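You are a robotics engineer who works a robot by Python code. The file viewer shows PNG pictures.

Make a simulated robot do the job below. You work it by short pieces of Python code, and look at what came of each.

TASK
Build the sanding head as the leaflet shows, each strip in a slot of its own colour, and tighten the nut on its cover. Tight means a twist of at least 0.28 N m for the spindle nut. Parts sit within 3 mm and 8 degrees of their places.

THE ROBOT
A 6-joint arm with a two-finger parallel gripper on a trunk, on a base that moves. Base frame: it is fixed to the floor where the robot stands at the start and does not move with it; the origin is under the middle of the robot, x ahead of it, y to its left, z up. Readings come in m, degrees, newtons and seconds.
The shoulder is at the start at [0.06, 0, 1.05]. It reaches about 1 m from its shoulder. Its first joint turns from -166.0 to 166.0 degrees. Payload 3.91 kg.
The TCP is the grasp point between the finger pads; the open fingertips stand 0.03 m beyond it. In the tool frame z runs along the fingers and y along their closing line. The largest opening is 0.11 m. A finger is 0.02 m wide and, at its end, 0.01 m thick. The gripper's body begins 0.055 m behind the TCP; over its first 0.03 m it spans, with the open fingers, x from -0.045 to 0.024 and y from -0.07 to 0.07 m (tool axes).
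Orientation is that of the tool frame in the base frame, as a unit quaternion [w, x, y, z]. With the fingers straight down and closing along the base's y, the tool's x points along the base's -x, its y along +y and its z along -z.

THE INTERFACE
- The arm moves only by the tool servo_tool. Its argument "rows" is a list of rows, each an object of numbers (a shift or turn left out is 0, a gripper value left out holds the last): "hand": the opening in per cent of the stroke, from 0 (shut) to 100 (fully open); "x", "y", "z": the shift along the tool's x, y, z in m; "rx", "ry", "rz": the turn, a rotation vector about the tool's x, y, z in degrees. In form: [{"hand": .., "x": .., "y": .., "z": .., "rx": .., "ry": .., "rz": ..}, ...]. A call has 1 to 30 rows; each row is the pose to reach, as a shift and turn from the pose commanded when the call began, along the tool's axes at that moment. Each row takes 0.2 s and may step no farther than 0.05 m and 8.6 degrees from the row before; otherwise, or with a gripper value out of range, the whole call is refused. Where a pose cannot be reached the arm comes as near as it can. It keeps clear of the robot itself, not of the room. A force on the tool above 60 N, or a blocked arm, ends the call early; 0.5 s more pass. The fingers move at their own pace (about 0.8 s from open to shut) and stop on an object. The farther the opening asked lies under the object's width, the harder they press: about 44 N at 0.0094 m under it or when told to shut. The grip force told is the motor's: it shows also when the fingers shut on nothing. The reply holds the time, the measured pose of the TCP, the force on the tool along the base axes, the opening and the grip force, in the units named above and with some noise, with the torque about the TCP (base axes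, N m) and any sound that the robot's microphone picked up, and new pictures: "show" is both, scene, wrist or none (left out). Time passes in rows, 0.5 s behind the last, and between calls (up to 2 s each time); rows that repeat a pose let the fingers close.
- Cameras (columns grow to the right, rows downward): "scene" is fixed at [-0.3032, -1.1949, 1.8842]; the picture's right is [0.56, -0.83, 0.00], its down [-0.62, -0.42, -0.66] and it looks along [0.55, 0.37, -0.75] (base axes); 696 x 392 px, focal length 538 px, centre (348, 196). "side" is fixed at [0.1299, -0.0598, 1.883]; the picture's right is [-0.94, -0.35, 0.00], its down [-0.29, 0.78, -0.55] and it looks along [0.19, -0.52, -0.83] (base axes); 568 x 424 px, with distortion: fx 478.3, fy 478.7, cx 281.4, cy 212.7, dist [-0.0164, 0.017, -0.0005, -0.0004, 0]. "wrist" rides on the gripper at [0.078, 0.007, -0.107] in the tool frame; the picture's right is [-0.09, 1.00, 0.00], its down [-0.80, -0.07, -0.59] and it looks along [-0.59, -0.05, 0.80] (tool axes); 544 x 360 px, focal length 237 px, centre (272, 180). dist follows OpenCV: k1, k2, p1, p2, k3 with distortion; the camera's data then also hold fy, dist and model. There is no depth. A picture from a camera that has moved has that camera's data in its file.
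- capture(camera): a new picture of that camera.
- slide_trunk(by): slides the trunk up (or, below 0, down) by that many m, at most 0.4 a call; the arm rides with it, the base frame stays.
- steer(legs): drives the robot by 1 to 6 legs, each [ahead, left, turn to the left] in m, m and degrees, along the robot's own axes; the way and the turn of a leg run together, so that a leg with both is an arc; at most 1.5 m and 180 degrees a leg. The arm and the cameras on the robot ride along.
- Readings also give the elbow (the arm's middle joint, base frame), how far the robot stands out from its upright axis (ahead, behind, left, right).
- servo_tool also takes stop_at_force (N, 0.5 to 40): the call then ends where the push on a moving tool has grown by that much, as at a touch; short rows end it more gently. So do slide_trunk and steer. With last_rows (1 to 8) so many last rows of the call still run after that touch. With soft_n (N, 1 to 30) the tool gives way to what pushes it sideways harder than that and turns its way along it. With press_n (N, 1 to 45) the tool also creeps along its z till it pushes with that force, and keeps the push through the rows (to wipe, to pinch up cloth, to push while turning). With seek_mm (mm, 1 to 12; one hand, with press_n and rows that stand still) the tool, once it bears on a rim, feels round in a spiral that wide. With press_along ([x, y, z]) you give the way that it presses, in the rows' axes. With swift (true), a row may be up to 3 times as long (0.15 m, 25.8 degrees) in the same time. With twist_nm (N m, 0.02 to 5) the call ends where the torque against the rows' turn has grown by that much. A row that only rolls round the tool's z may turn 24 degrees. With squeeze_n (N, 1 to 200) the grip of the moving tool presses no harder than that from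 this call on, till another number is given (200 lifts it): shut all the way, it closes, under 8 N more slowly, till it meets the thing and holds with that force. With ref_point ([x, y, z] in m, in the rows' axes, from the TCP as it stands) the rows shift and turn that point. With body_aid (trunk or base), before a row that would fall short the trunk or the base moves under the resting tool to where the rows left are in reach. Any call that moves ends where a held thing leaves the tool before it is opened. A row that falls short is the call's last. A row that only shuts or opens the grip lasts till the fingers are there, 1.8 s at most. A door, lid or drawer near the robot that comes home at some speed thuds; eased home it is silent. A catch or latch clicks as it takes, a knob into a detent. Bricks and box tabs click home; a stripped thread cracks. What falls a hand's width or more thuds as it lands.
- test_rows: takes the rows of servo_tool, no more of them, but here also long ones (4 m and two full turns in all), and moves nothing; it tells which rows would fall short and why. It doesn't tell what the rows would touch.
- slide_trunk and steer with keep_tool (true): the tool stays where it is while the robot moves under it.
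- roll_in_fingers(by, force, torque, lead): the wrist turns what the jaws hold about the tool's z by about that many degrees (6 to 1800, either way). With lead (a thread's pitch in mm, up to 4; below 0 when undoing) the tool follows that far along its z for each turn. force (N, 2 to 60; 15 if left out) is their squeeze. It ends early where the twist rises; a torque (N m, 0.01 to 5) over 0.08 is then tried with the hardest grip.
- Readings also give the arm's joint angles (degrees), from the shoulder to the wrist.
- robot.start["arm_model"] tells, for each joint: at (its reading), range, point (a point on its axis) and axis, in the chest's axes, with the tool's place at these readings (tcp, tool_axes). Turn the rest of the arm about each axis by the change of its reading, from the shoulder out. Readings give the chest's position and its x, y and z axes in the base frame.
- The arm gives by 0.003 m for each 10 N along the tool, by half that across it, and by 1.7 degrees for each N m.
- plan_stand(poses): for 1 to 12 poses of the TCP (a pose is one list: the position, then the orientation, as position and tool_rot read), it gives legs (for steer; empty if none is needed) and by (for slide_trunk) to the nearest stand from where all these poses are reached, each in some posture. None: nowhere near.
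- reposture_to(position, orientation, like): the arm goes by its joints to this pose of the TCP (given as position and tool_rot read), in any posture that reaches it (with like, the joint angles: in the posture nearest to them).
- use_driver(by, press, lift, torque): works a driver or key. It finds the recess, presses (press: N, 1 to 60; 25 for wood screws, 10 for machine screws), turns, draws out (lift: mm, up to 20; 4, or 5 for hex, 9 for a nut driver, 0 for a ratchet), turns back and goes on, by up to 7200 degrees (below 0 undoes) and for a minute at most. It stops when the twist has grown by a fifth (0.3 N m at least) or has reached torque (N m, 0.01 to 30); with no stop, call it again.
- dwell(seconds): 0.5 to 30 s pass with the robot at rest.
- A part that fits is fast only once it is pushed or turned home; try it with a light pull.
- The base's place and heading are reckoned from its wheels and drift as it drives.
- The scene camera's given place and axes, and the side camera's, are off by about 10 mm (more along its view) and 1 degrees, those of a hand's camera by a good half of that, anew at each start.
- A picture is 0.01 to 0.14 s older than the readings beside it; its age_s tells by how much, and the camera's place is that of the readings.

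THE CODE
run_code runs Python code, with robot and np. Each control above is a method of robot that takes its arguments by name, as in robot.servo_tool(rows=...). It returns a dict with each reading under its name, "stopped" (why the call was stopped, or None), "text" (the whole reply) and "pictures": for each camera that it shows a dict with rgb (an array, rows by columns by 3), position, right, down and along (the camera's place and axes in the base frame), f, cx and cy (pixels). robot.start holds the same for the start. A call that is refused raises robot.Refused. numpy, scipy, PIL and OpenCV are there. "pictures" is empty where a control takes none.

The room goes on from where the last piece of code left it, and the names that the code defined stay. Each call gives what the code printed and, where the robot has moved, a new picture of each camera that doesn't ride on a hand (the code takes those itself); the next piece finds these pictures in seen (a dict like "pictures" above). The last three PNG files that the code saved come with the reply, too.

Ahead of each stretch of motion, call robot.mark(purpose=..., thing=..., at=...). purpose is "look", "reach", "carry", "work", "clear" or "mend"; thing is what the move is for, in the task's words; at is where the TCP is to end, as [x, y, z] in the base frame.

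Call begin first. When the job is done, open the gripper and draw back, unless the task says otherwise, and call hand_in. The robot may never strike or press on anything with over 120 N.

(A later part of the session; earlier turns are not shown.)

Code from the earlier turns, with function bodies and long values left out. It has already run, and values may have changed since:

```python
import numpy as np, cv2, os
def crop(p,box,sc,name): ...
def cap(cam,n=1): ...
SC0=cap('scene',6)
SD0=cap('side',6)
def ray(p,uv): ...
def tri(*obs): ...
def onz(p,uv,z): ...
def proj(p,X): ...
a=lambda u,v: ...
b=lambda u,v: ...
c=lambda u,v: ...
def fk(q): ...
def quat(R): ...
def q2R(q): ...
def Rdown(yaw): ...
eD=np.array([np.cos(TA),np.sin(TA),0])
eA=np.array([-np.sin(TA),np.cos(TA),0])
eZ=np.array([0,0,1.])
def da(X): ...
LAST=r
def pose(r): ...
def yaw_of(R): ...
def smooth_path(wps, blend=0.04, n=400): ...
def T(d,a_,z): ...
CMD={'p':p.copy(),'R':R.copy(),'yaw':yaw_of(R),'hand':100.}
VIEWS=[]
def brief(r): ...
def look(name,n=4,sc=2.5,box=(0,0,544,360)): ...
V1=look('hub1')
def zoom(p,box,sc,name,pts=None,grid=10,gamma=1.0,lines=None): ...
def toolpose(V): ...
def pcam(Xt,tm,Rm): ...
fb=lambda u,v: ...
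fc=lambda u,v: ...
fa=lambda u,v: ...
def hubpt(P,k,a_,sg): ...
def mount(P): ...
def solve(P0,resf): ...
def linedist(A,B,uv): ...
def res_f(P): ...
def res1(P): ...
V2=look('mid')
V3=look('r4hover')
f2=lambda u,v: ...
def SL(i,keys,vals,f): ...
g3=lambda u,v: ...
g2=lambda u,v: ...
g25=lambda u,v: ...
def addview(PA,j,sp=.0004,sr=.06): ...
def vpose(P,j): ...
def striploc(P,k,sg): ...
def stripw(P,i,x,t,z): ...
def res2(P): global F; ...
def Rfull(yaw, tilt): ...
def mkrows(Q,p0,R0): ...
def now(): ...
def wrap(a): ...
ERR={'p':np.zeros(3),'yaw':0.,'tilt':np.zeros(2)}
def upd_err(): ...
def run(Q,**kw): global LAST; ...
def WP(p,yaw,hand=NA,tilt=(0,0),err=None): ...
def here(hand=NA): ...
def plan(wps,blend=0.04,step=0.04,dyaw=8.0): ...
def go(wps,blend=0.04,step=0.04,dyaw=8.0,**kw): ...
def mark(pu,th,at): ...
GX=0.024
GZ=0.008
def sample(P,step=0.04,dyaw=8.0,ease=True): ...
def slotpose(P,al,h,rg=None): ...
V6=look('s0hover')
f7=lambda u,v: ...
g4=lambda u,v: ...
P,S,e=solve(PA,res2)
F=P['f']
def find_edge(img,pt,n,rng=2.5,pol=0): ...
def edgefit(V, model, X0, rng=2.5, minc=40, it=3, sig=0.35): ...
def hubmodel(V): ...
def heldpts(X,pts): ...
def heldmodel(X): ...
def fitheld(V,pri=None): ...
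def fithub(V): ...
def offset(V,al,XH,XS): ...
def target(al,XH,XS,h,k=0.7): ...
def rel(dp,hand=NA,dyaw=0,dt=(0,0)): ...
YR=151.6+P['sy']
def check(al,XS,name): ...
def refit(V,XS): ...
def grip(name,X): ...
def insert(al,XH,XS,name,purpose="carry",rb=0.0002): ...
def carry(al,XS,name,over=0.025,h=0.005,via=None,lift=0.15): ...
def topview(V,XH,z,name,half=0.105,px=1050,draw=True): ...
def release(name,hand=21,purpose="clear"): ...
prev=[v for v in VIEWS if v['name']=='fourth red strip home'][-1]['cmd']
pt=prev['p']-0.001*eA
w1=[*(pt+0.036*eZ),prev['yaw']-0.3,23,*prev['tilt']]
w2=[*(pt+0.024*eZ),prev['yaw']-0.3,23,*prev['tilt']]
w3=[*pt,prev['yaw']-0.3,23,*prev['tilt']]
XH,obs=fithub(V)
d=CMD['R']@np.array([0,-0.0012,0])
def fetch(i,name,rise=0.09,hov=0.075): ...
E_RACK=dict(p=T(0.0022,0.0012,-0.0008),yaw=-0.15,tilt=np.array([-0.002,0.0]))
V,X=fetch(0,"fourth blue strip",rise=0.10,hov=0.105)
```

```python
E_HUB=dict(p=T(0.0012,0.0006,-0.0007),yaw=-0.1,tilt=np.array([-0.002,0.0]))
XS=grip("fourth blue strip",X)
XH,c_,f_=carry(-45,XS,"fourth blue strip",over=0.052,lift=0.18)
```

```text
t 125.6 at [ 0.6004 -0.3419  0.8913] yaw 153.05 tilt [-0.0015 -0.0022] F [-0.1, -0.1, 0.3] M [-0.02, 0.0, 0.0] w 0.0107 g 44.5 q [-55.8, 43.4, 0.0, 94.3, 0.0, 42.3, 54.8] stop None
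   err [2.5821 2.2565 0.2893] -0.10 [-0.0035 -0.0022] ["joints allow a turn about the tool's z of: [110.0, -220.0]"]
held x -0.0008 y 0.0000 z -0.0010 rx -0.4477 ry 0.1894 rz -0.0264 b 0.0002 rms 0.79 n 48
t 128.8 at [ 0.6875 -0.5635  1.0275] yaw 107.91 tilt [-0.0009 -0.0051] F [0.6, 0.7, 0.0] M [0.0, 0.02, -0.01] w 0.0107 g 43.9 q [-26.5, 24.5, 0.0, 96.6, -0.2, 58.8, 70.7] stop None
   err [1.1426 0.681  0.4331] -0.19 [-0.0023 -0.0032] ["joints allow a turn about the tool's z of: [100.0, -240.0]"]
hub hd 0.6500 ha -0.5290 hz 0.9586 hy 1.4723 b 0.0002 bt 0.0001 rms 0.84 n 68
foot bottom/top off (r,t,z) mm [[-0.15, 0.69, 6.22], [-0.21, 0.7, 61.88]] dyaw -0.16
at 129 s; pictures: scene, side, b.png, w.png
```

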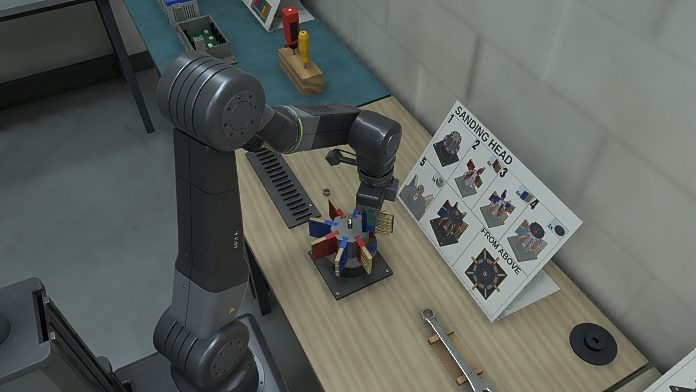

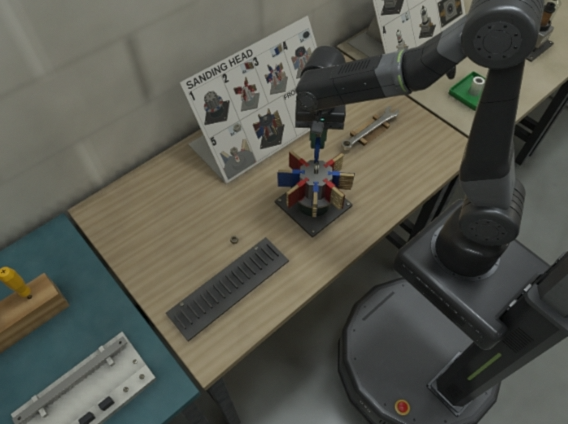

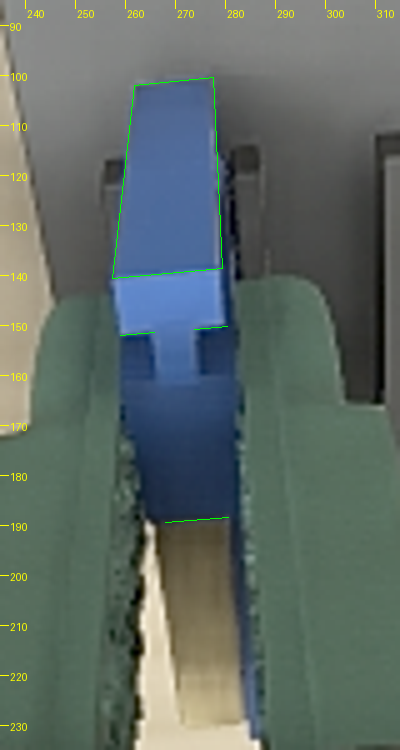

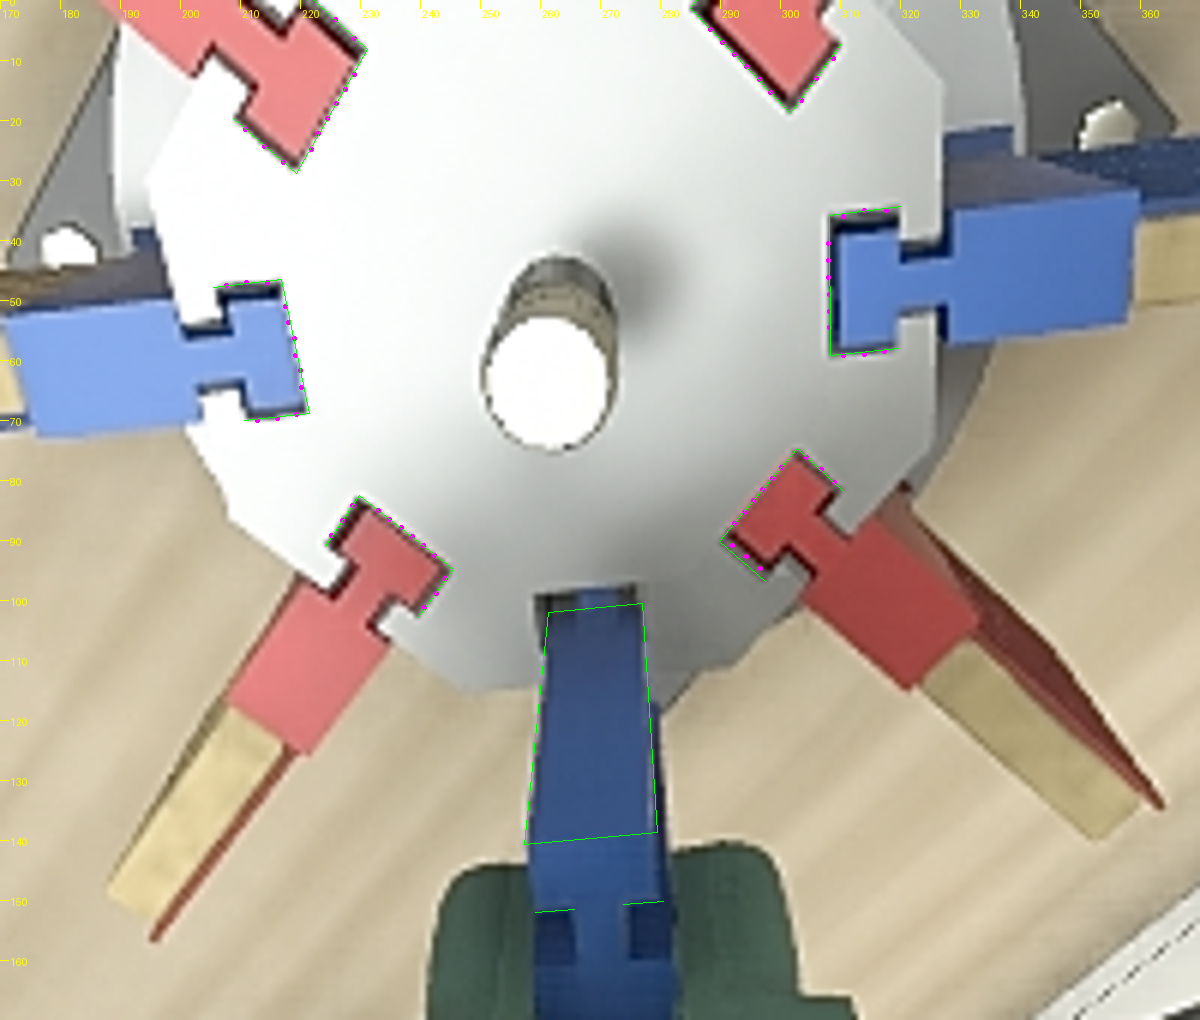

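```python
Vh=VIEWS[-1]; XHh=XH
r=insert(-45,XH,XS,"fourth blue strip",rb=0.0003)
topview(Vh,XHh,XHh['hz']-0.001,'a.png')
crop(Vh,(0,0,544,360),2.5,'b.png')
```

```text
foot bottom/top off (r,t,z) mm [[-0.15, 0.69, 6.22], [-0.21, 0.7, 61.88]] dyaw -0.16
t 132.8 at [ 0.6883 -0.565   0.9631] yaw 107.91 tilt [ 0.    -0.004] F [0.4, -2.7, 0.3] M [-0.02, 0.0, 0.01] w 0.0107 g 44.1 q [-26.4, 30.9, 0.0, 100.6, -0.2, 48.4, 70.7] stop stopped in row 12: the force on the tool changed by as much as was asked; the commanded pose now lies on the row's line, as far along as the tool got
   err [ 1.1426  0.681  -0.1335] -0.19 [-0.0014 -0.0021] ["joints allow a turn about the tool's z of: [100.0, -240.0]", "stopped in row 12: the force on the tool changed by as much as was asked; the commanded pose now lies on the row's line, as far along as the tool got"]
went in mm 57.579875133641266
hub hd 0.6507 ha -0.5295 hz 0.9586 hy 1.3613 b 0.0001 bt 0.0002 rms 0.46 n 56
foot bottom/top off (r,t,z) mm [[0.58, 0.23, -58.21], [0.55, 0.17, -2.55]] dyaw -0.05
at 133 s; pictures: scene, side, w.png, a.png, b.png
```

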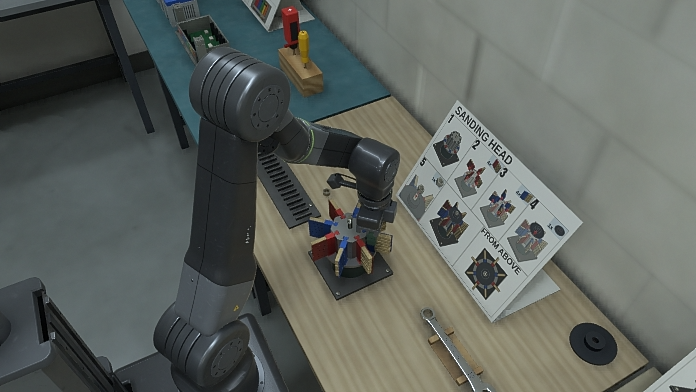

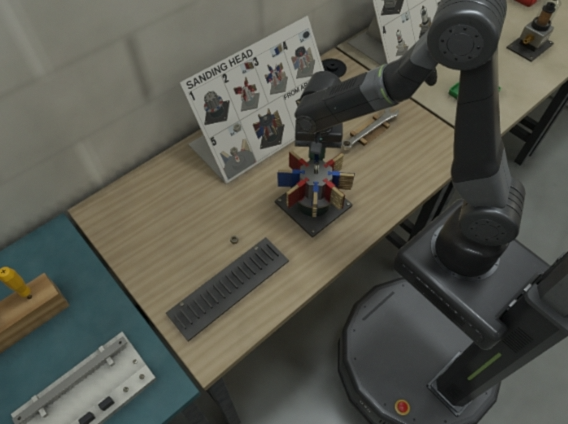

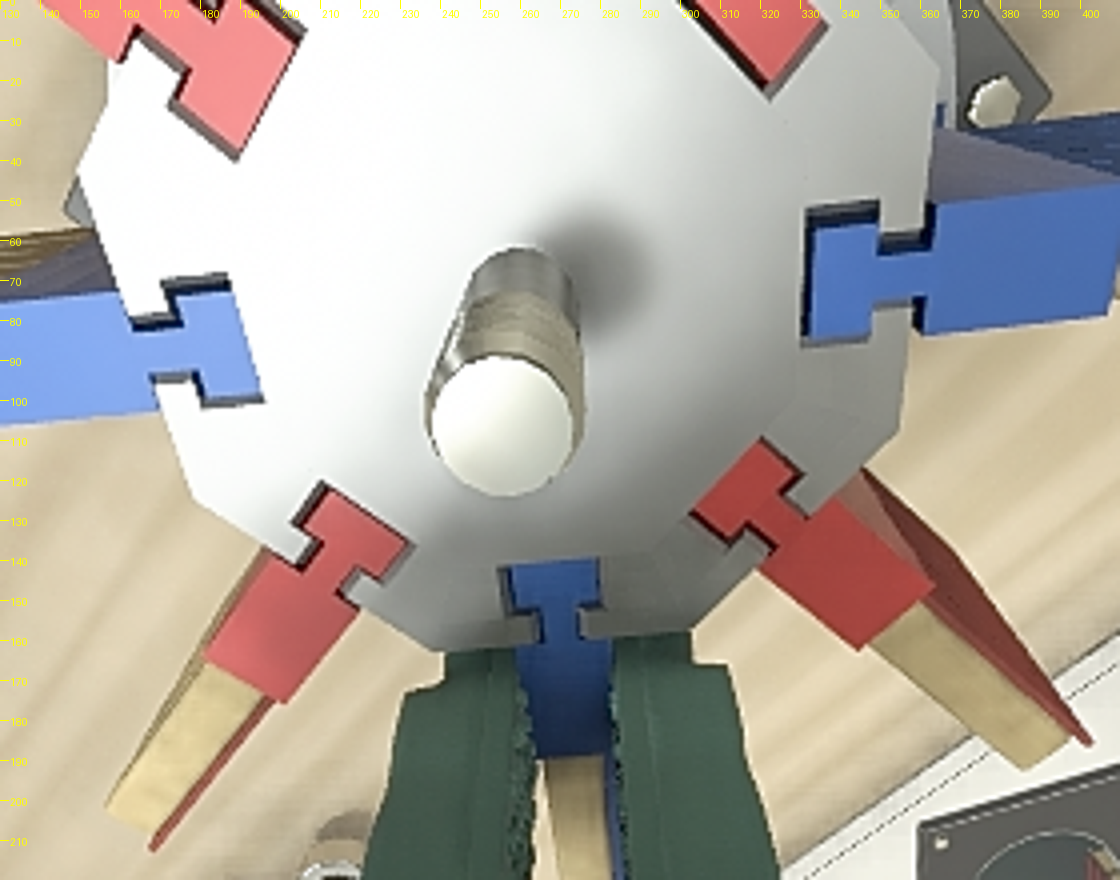

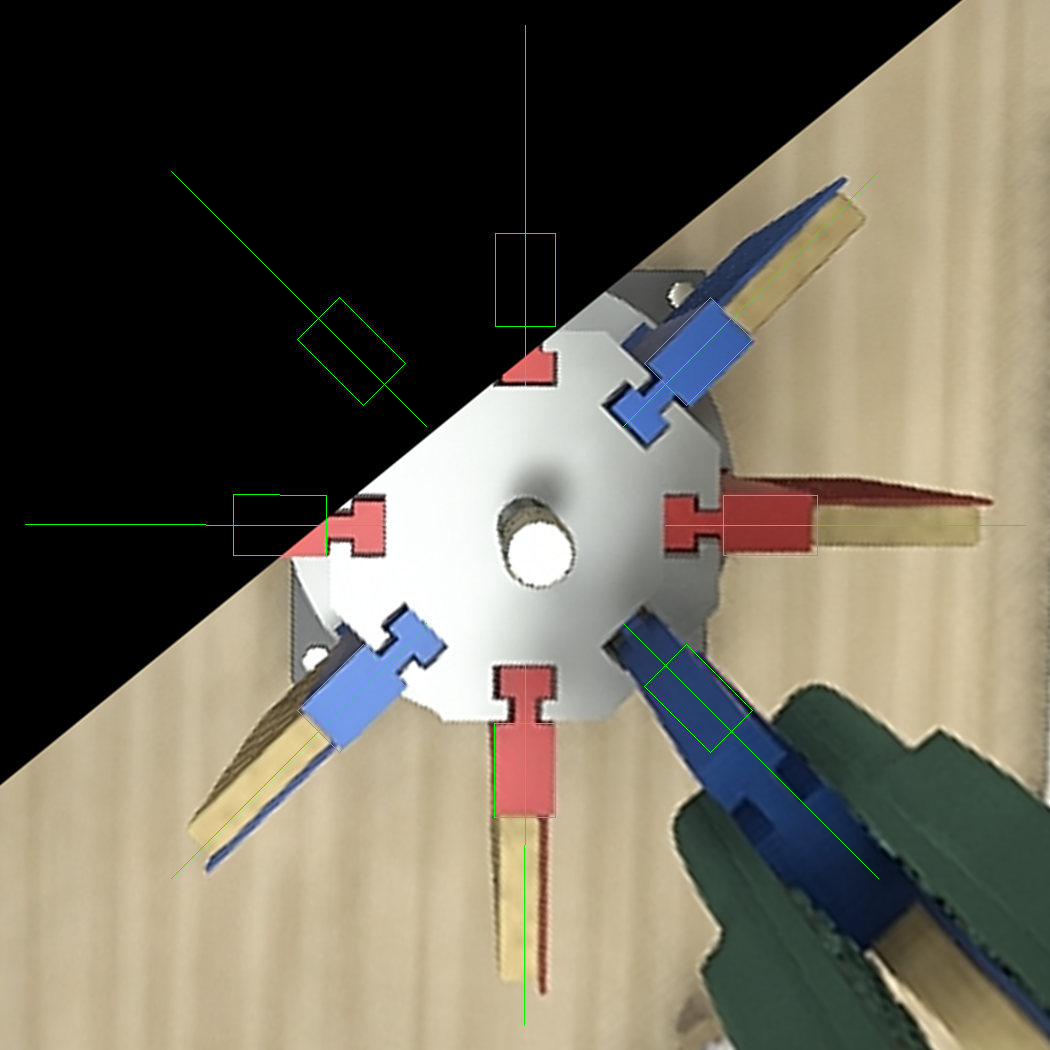

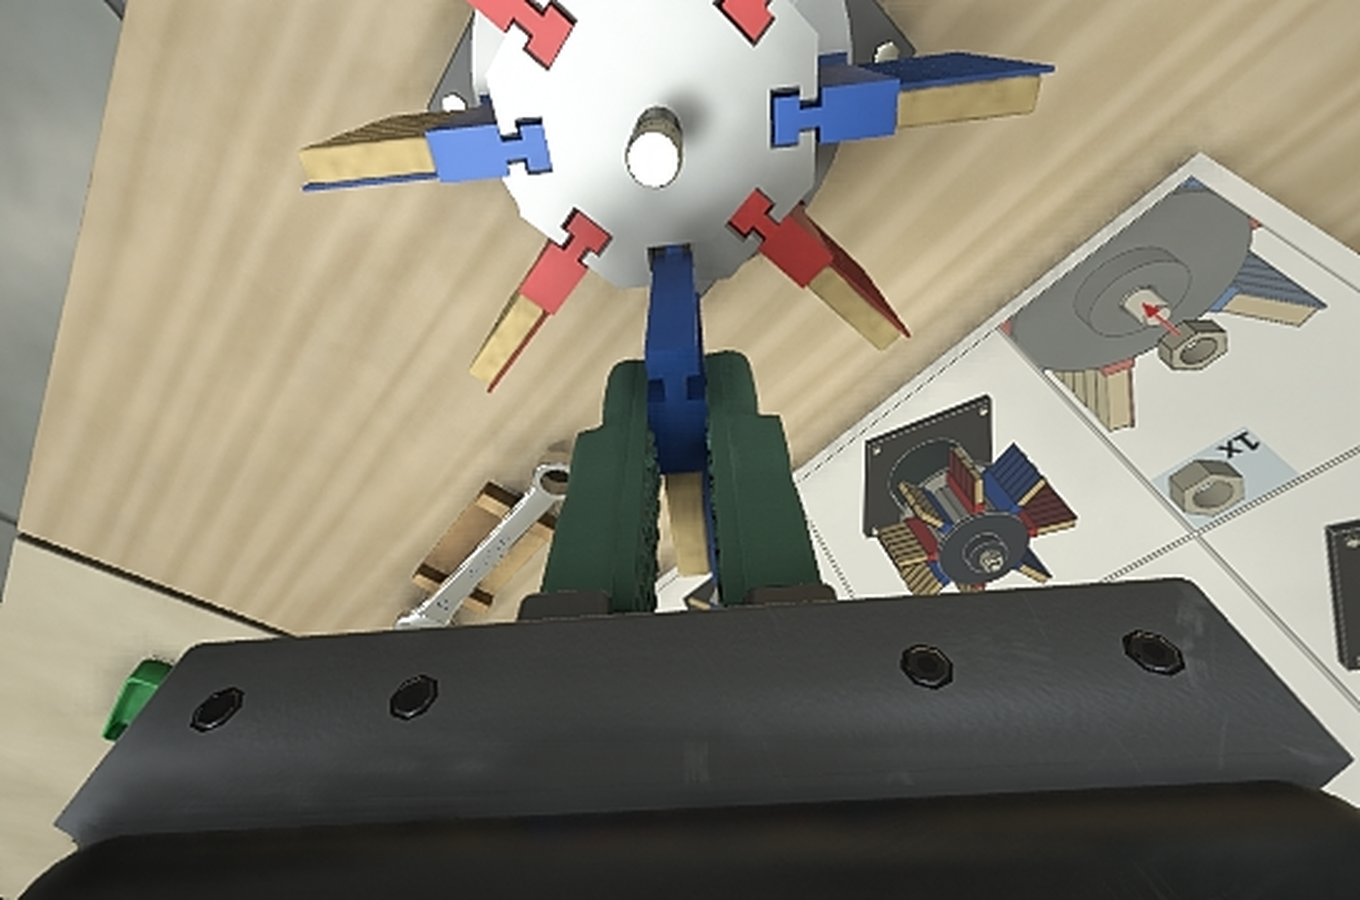

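```python
def camof(V):
    p,R=toolpose(V);tm,Rm=mount(P);Rc=R@Rm
    return dict(position=p+R@tm,right=Rc[:,0],down=Rc[:,1],along=Rc[:,2],f=F,cx=272.,cy=180.,rgb=V['rgb'])
# forearm extents from the start side picture
lat=np.array([0.9908,0.135,0]);fw=np.array([0.1349,-0.9906,0]);Wp=np.array([0.0388,-0.3268,1.423])
for uv in [(364,250),(359,280),(352,340),(341,420),(416,330),(402,420),(420,243),(493,275),(470,248),(470,326)]:
    Xq=onz(SD0,uv,1.423)-Wp; print(uv,round(Xq@lat,3),round(Xq@fw,3))
C6=camof(V6);C2=camof(V2);C1=camof(V1);Ch=camof(Vh)
print('leaf BL',da(tri((C6,g25(919,446)),(C2,g25(719,561)),(C1,g25(934,509)),(Ch,g25(1199,153)))[0]))
print('leaf BR',da(tri((C6,g25(266,479)),(C2,g25(134,592)))[0]),da(onz(C6,g25(266,479),0.823)))
print('nut',[da(tri((C6,g25(1183,159)),(C1,g25(1155,283)),(camof(V3),g25(446,491)))[0])])
zoom(V6,(40,225,110,275),12,'a.png',gamma=0.6); zoom(V2,(5,260,65,310),12,'b.png',gamma=0.6)
zoom(SD0,(330,230,530,424),5,'c.png',gamma=0.7)
```

```text
(364, 250) 0.093 0.019
(359, 280) 0.094 -0.018
(352, 340) 0.092 -0.085
(341, 420) 0.092 -0.16
(416, 330) 0.031 -0.061
(402, 420) 0.038 -0.148
(420, 243) 0.034 0.041
(493, 275) -0.045 0.018
(470, 248) -0.021 0.047
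(470, 326) -0.021 -0.045
leaf BL [ 0.8536 -0.3902  0.8252]
leaf BR [ 0.847  -0.8019  0.8289] [ 0.8519 -0.8073  0.823 ]
nut [array([ 0.698 , -0.2971,  0.8261])]
at 133 s; pictures: a.png, b.png, c.png
```

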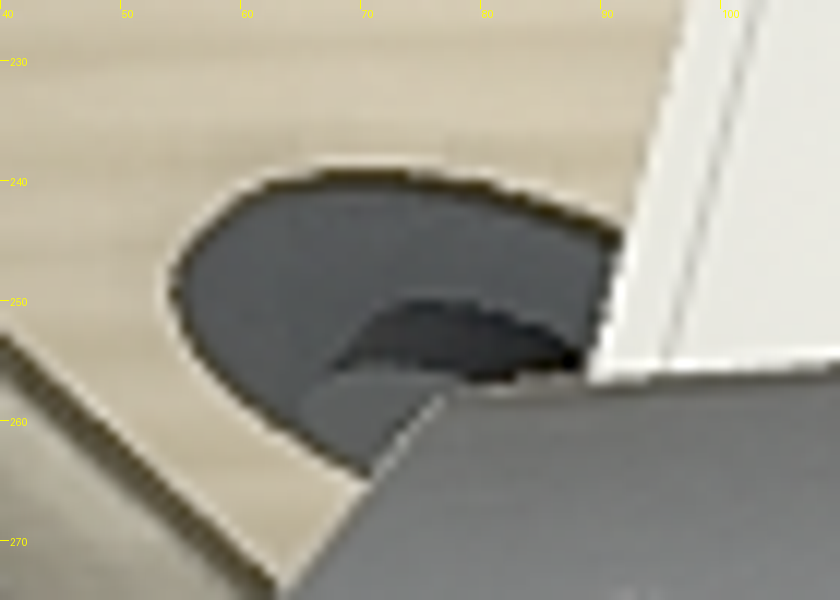

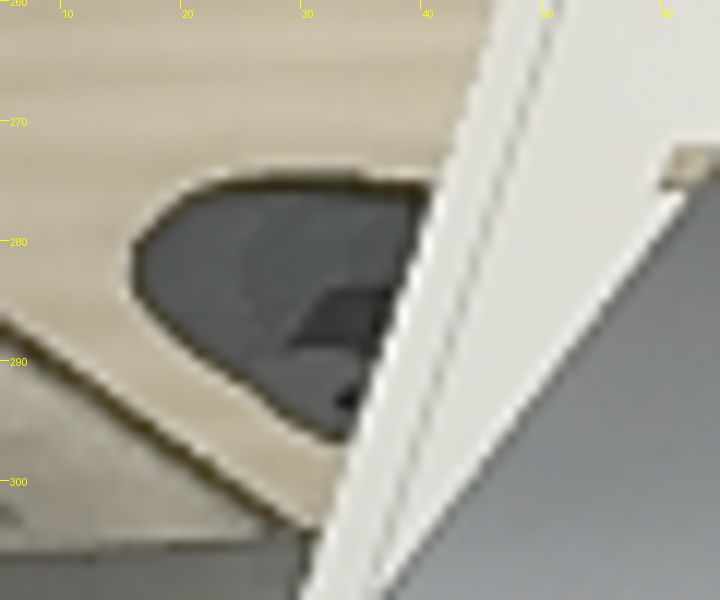

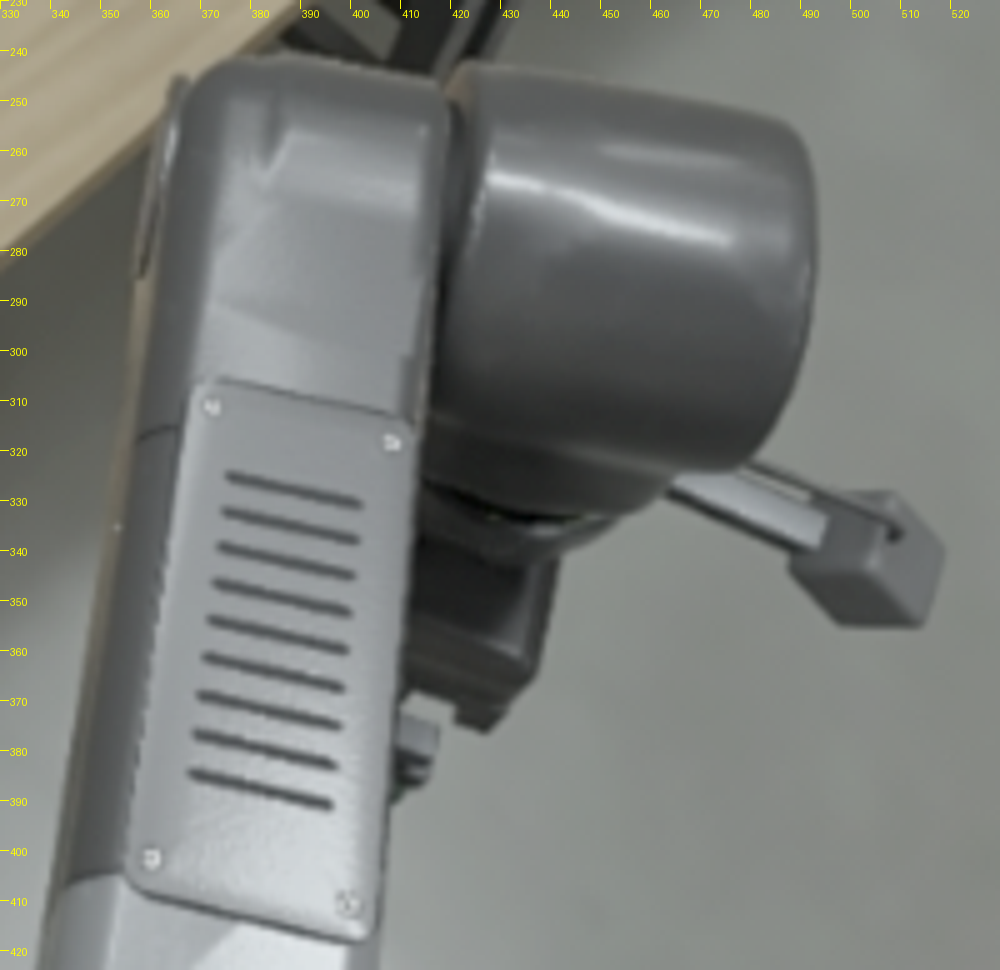

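```python
def circ(pts):
    pts=np.array(pts)[:,:2];A=np.c_[2*pts,np.ones(len(pts))];x=np.linalg.lstsq(A,(pts**2).sum(1),rcond=None)[0];return x[:2],np.sqrt(x[2]+x[:2]@x[:2])
o6=[(40+u/12,225+v/12) for u,v in [(176,290),(380,184),(500,198),(615,243),(370,470),(255,410),(225,222)]]
o2=[(5+u/12,260+v/12) for u,v in [(138,270),(300,188),(420,195),(185,210),(180,345),(260,400),(335,438)]]
print(circ([da(onz(C6,uv,0.826)) for uv in o6]),circ([da(onz(C2,uv,0.826)) for uv in o2]))
osc=[(400+u/5,290+v/5) for u,v in [(848,245),(935,165),(1087,290),(995,375),(1030,200),(890,330)]]
ob=[(400+u/5,290+v/5) for u,v in [(927,240),(968,205),(1028,258),(990,297)]]
print(circ([da(onz(SC0,uv,0.818)) for uv in osc]),circ([da(onz(SC0,uv,0.830)) for uv in ob]))
COV=T(1.014,-0.947,0.826)
YC=140.
E_COV=dict(p=T(0.003,-0.0005,-0.001),yaw=-0.15,tilt=np.array([-0.002,0.0]))
def covpath(): return [rel(0.045*eZ,21),rel(0.08*eZ,21),WP(T(0.76,-0.955,1.02),128,45,err=E_COV),WP(COV+T(-0.008,-0.005,0.105),YC,55,err=E_COV)]
Qt=plan(covpath()+[WP(COV+0.03*eZ,YC,55,err=E_COV)],blend=[0.001,0.03,0.11,0.001])
print(len(Qt),robot.test_rows(rows=mkrows(Qt[:30],CMD['p'],CMD['R']))['text'])
sh=np.array([0.284,-0.695])
for q in Qt[8:]:
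    x=da(q[:3]);v=x[:2]-sh;D=np.linalg.norm(v);an=np.arctan2(v[1],v[0])+np.arcsin(0.0645/D);u=np.array([np.cos(an),np.sin(an)]);n=np.array([-u[1],u[0]])
    pts=np.array([[*(x[:2]+0.1*n+u*k),x[2]+0.205+dz] for k in np.linspace(-0.3,0.045,12) for dz in(-0.045,0)]+[[*(x[:2]+0.085*np.array([np.cos(t),np.sin(t)])),x[2]+dz] for t in np.linspace(0,6.28,13) for dz in (0.055,0.1,0.15)])
    L=np.array([[0.852+0.155*t,aa,0.823+0.272*t] for t in np.linspace(0,1,30) for aa in np.linspace(-0.806,-0.39,30)])
    print(x,round(D,3),np.linalg.norm(pts[:,None]-L[None],axis=2).min().round(3))
```

```text
(array([ 1.0075, -0.9342]), np.float64(0.04740482642773003)) (array([ 1.0143, -0.9316]), np.float64(0.05392713188215533))
(array([ 1.0024, -0.9755]), np.float64(0.04843423111531464)) (array([ 1.0044, -0.9744]), np.float64(0.020729173500568007))
22 every row is in reach
[ 0.733  -0.8228  1.0285] 0.467 0.159
[ 0.7406 -0.8612  1.0261] 0.486 0.161
[ 0.7545 -0.8975  1.0214] 0.512 0.154
[ 0.7783 -0.9273  1.0131] 0.546 0.145
[ 0.8106 -0.9459  1.0015] 0.583 0.131
[ 0.8469 -0.9528  0.9885] 0.619 0.106
[ 0.8838 -0.953   0.9751] 0.653 0.083
[ 0.9207 -0.9525  0.9618] 0.687 0.071
[ 0.9576 -0.9521  0.9484] 0.721 0.056
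[ 0.9945 -0.9516  0.9351] 0.755 0.045
[ 1.0062 -0.9495  0.9018] 0.766 0.035
[ 1.0091 -0.9477  0.8745] 0.768 0.029
[ 1.0106 -0.9468  0.8609] 0.769 0.025
[ 1.011  -0.9465  0.857 ] 0.769 0.025
at 133 s; pictures: scene, side
```

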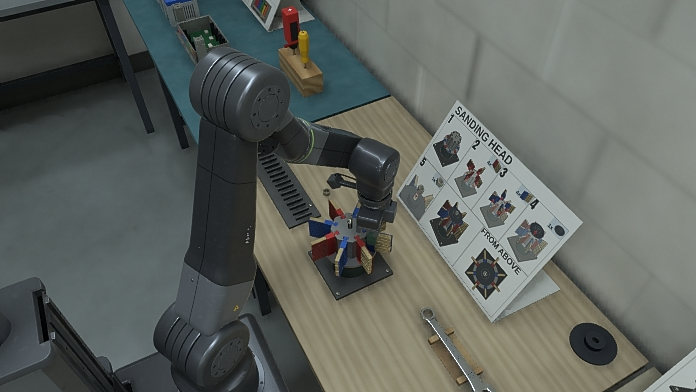

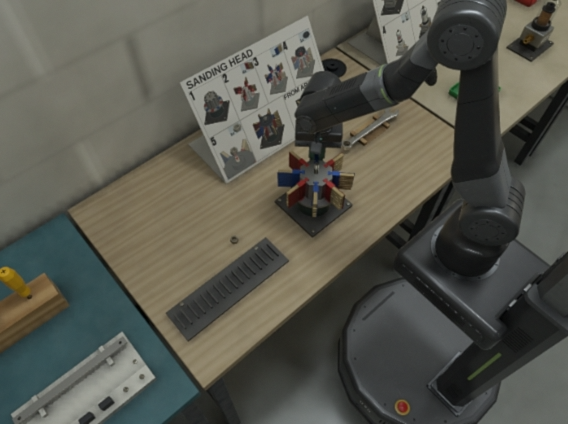

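```python
r=release("fourth blue strip")
V=look('lastrel'); zoom(V,(130,0,410,240),3,'a.png',gamma=0.8)
COV=T(1.010,-0.938,0.826); YC=62.; LEAN=np.sin(np.radians(5))
def lean(y,k=1): return k*LEAN*np.array([np.cos(np.radians(y)),np.sin(np.radians(y))])
wps=[rel(0.045*eZ,21),rel(0.08*eZ,21),WP(T(0.76,-0.965,1.02),80,45,lean(80,0.6),err=E_COV),WP(COV+T(-0.002,-0.004,0.085),YC,55,lean(YC),err=E_COV)]
Qt=plan(wps,blend=[0.001,0.03,0.11])
tt=robot.test_rows(rows=mkrows(np.vstack([Qt,WP(COV+0.03*eZ,YC,55,lean(YC),err=E_COV)]),CMD['p'],CMD['R']))['text'];print(len(Qt),tt)
if tt.startswith('every row'):
    mark("reach","cover",COV+0.032*eZ)
    r=run(Qt); VC=look('cover hover'); zoom(VC,(0,0,544,360),2.5,'w.png',gamma=0.7,grid=20)
```

```text
t 133.7 at [ 0.6881 -0.5644  0.9631] yaw 107.91 tilt [-0.001  -0.0038] F [-0.3, 0.8, 0.0] M [-0.01, 0.03, -0.04] w 0.0229 g 0.0 q [-26.3, 31.0, 0.0, 100.5, -0.2, 48.4, 70.6] stop None
   err [ 1.7948  0.8353 -0.1698] -0.19 [-0.0024 -0.0018] ["joints allow a turn about the tool's z of: [100.0, -240.0]"]
21 every row is in reach
t 139.1 at [ 1.0038 -0.94    0.9093] yaw 61.79 tilt [0.0365 0.0798] F [0.9, 1.3, -0.3] M [0.02, 0.0, 0.01] w 0.0601 g 0.1 q [15.8, 76.2, 0.0, 18.6, 4.8, 86.6, 74.1] stop None
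   err [-1.1857  1.4738 -2.6767] -0.36 [-0.0064  0.0028] ["joints allow a turn about the tool's z of: [90.0, -240.0]"]
at 139 s; pictures: scene, side, a.png, w.png
```

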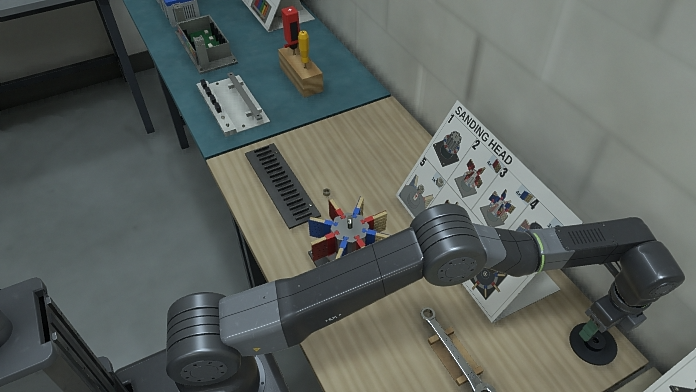

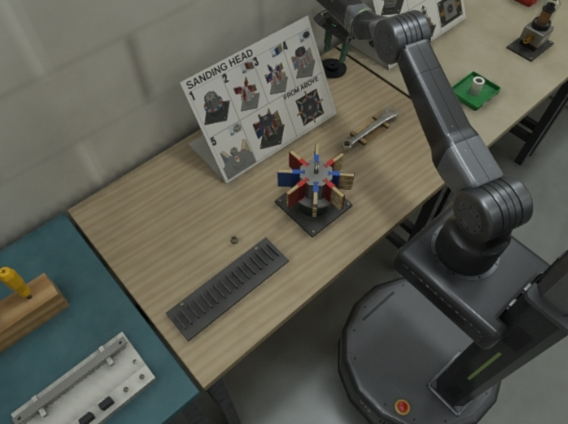

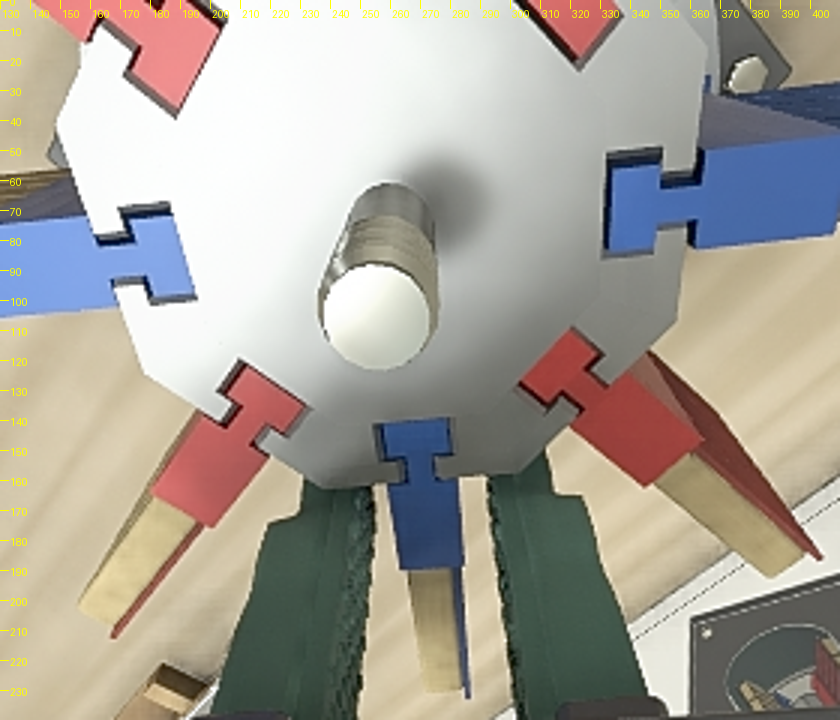

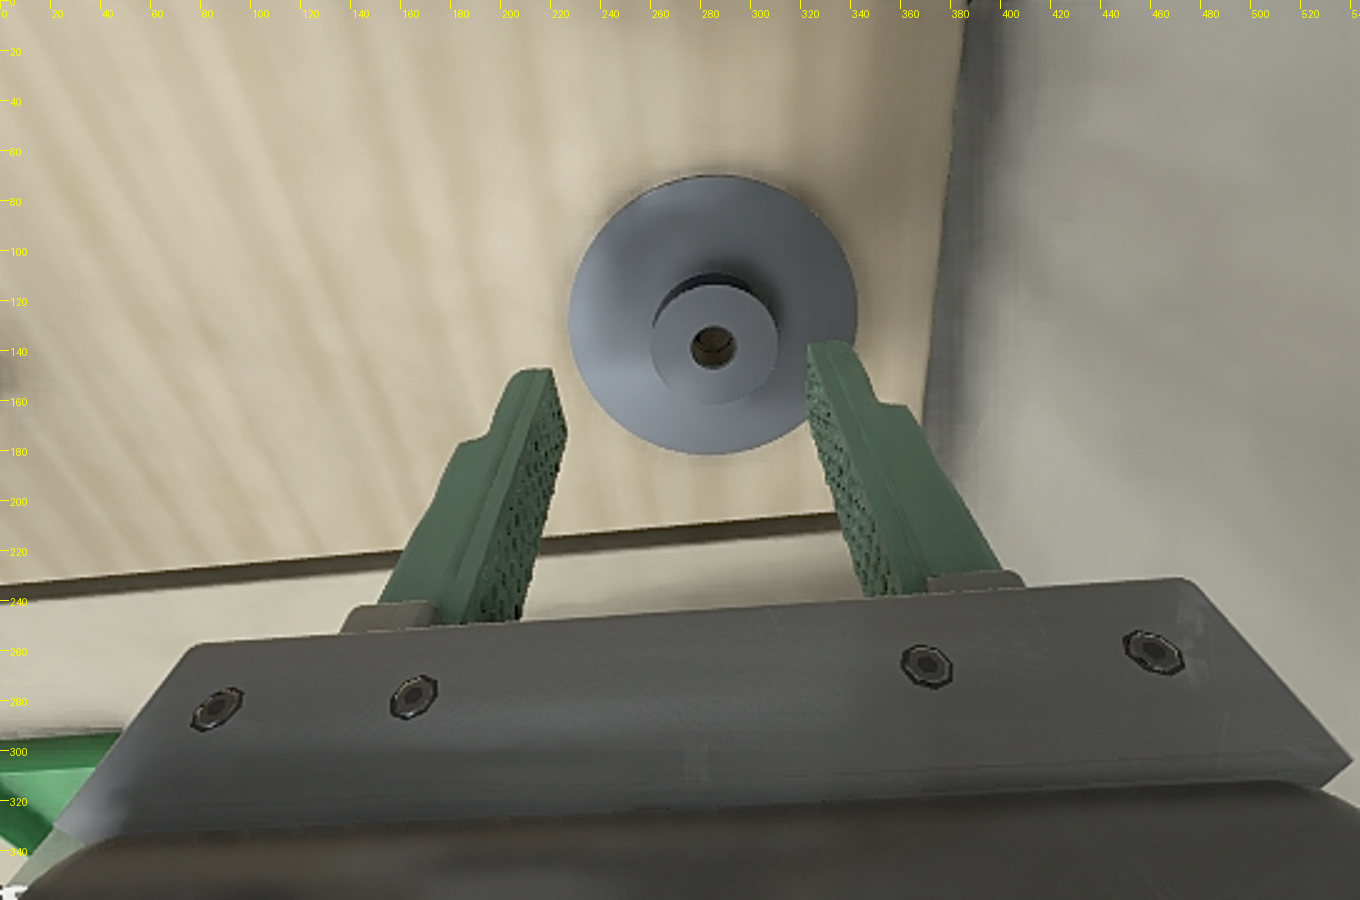

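```python
def covmodel(V,skip=lambda uv:False):
    p,R=toolpose(V);tm,Rm=mount(P)
    def m(X):
        out=[]
        for rad,z,n in ((X['Rc'],X['z'],48),(X['Rb'],X['z']+X['hb'],32),(X['Rh'],X['z']+X['hb'],20)):
            t=np.linspace(0,2*np.pi,n+1); rad=rad/np.cos(np.pi/n)
            c_=pcam((T(X['d'],X['a'],z)+rad*(np.cos(t)[:,None]*eD+np.sin(t)[:,None]*eA)-p)@R,tm,Rm)
            out+=[(c_[i],c_[i+1],1,0) for i in range(n)]
        return out
    return m
CC=camof(VC)
print(circ([da(onz(CC,g25(*uv),0.824)) for uv in [(568,320),(715,175),(857,305),(710,455),(610,220),(610,415)]]),circ([da(onz(CC,g25(*uv),0.836)) for uv in [(651,345),(715,284),(779,342),(715,404)]]),circ([da(onz(CC,g25(*uv),0.836)) for uv in [(690,348),(714,326),(738,347),(714,370)]]))
print('table back edge',da(onz(CC,g25(965,30),0.82)),da(onz(CC,g25(922,430),0.82)),'side edge',da(onz(CC,g25(830,512),0.82)))
X0=dict(d=(1.016,.01),a=(-0.934,.01),z=(.824,.0005),hb=(.012,.004),Rc=(.047,.003),Rb=(.02,.003),Rh=(.0072,.002))
cc,rr=circ([da(onz(CC,g25(*uv),0.824)) for uv in [(568,320),(715,175),(857,305),(710,455),(610,220),(610,415)]]);X0.update(d=(cc[0],.01),a=(cc[1],.01),Rc=(rr,.003))
XC,Sx,e,obs=edgefit(VC,covmodel(VC),X0,rng=3,minc=12); print(XC,np.sqrt(np.mean(e**2)))
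zoom(VC,(215,55,355,195),8,'a.png',gamma=0.6,pts=[o[1] for o in obs],lines=[m[:2] for m in covmodel(VC)(XC)])
crop(cap('scene',3),(520,190,696,392),5,'b.png')
```

```text
(array([ 1.0126, -0.9435]), np.float64(0.04724587294157212)) (array([ 1.013 , -0.9439]), np.float64(0.01987436500607001)) (array([ 1.0127, -0.9443]), np.float64(0.007398089706658514))
table back edge [ 1.0842 -0.8681  0.82  ] [ 1.0871 -0.9894  0.82  ] side edge [ 1.0548 -1.0244  0.82  ]
{'d': np.float64(1.0126214966393428), 'a': np.float64(-0.943550066752378), 'z': np.float64(0.8240016348284185), 'hb': np.float64(0.013547517015406022), 'Rc': np.float64(0.047418226346363175), 'Rb': np.float64(0.019701855736707685), 'Rh': np.float64(0.007000178717471937)} 0.7510351662191057
at 139 s; pictures: a.png, b.png
```

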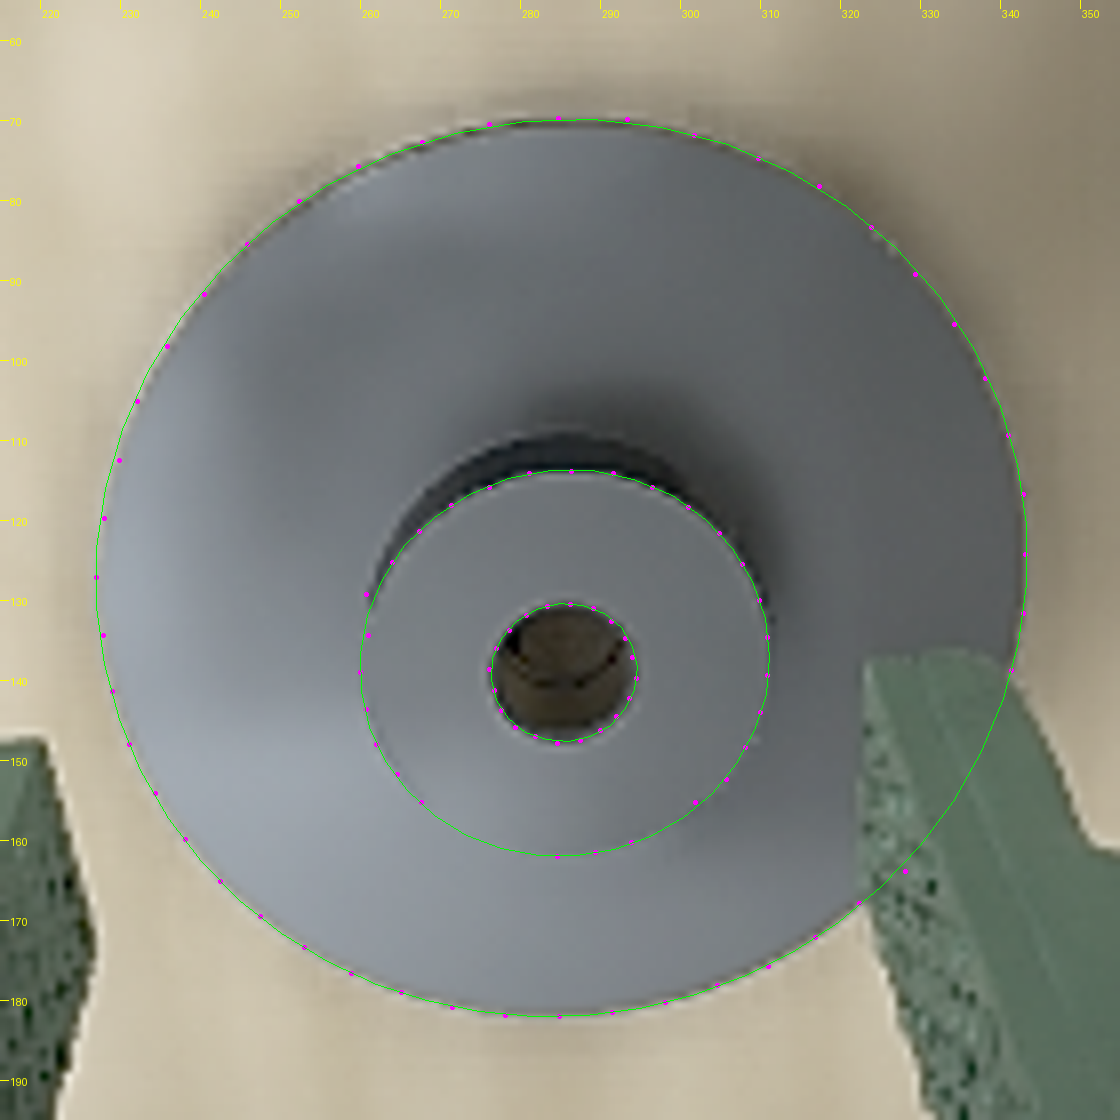

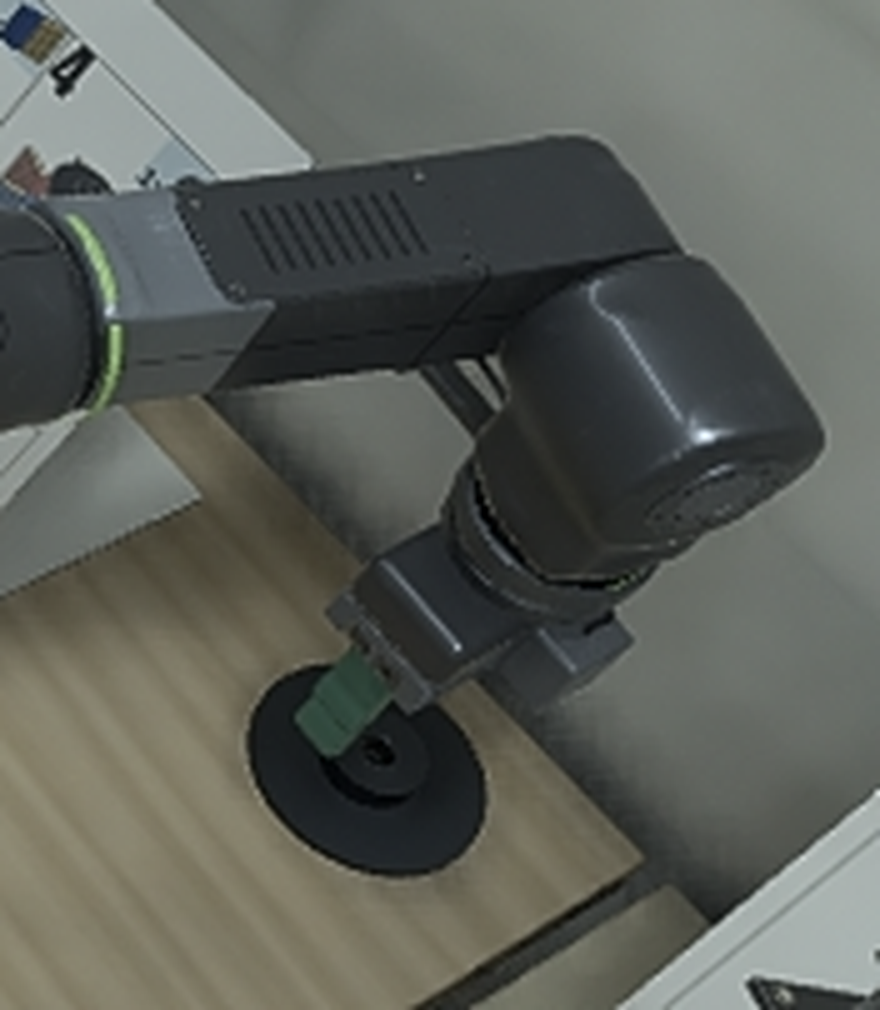

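```python
zt=Rfull(YC,lean(YC))[:,2]
GC=T(XC['d'],XC['a'],0.829)-0.03*zt
Em=dict(p=0.5*(ERR['p']+T(0.001,0.001,-0.002)),yaw=-0.25,tilt=np.array([-0.004,0.001]))
mark("reach","cover",GC)
r=go([WP(GC+0.022*eZ,YC,55,lean(YC),err=Em),WP(GC+0.005*eZ,YC,55,lean(YC),err=Em)],blend=0.01,step=0.014)
VC2=look('cover at'); 
X0.update(z=(.824,.004),Rc=(XC['Rc'],.00005),Rb=(XC['Rb'],.0003),Rh=(XC['Rh'],.0003),hb=(XC['hb'],.001))
XC2,Sx,e,obs=edgefit(VC2,covmodel(VC2),X0,rng=4,minc=12,it=4); print(XC2,np.sqrt(np.mean(e**2)))
zoom(VC2,(180,70,365,245),6,'w.png',gamma=0.6,pts=[o[1] for o in obs],lines=[m[:2] for m in covmodel(VC2)(XC2)])
```

```text
t 140.6 at [ 1.0129 -0.9475  0.8637] yaw 61.75 tilt [0.0363 0.0787] F [0.0, -0.1, -0.1] M [0.01, 0.01, 0.02] w 0.0601 g 0.0 q [16.1, 81.6, 0.0, 14.4, 4.8, 85.5, 73.7] stop None
   err [ 0.153  -0.1037 -2.5297] -0.50 [-0.0086  0.0027] ["joints allow a turn about the tool's z of: [90.0, -240.0]"]
{'d': np.float64(1.0135922098609245), 'a': np.float64(-0.9458269017862714), 'z': np.float64(0.8229186227010461), 'hb': np.float64(0.013101649263062789), 'Rc': np.float64(0.0474168342906398), 'Rb': np.float64(0.019766269361650643), 'Rh': np.float64(0.0070909589591946825)} 1.1020596066904158
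at 141 s; pictures: scene, side, w.png
```

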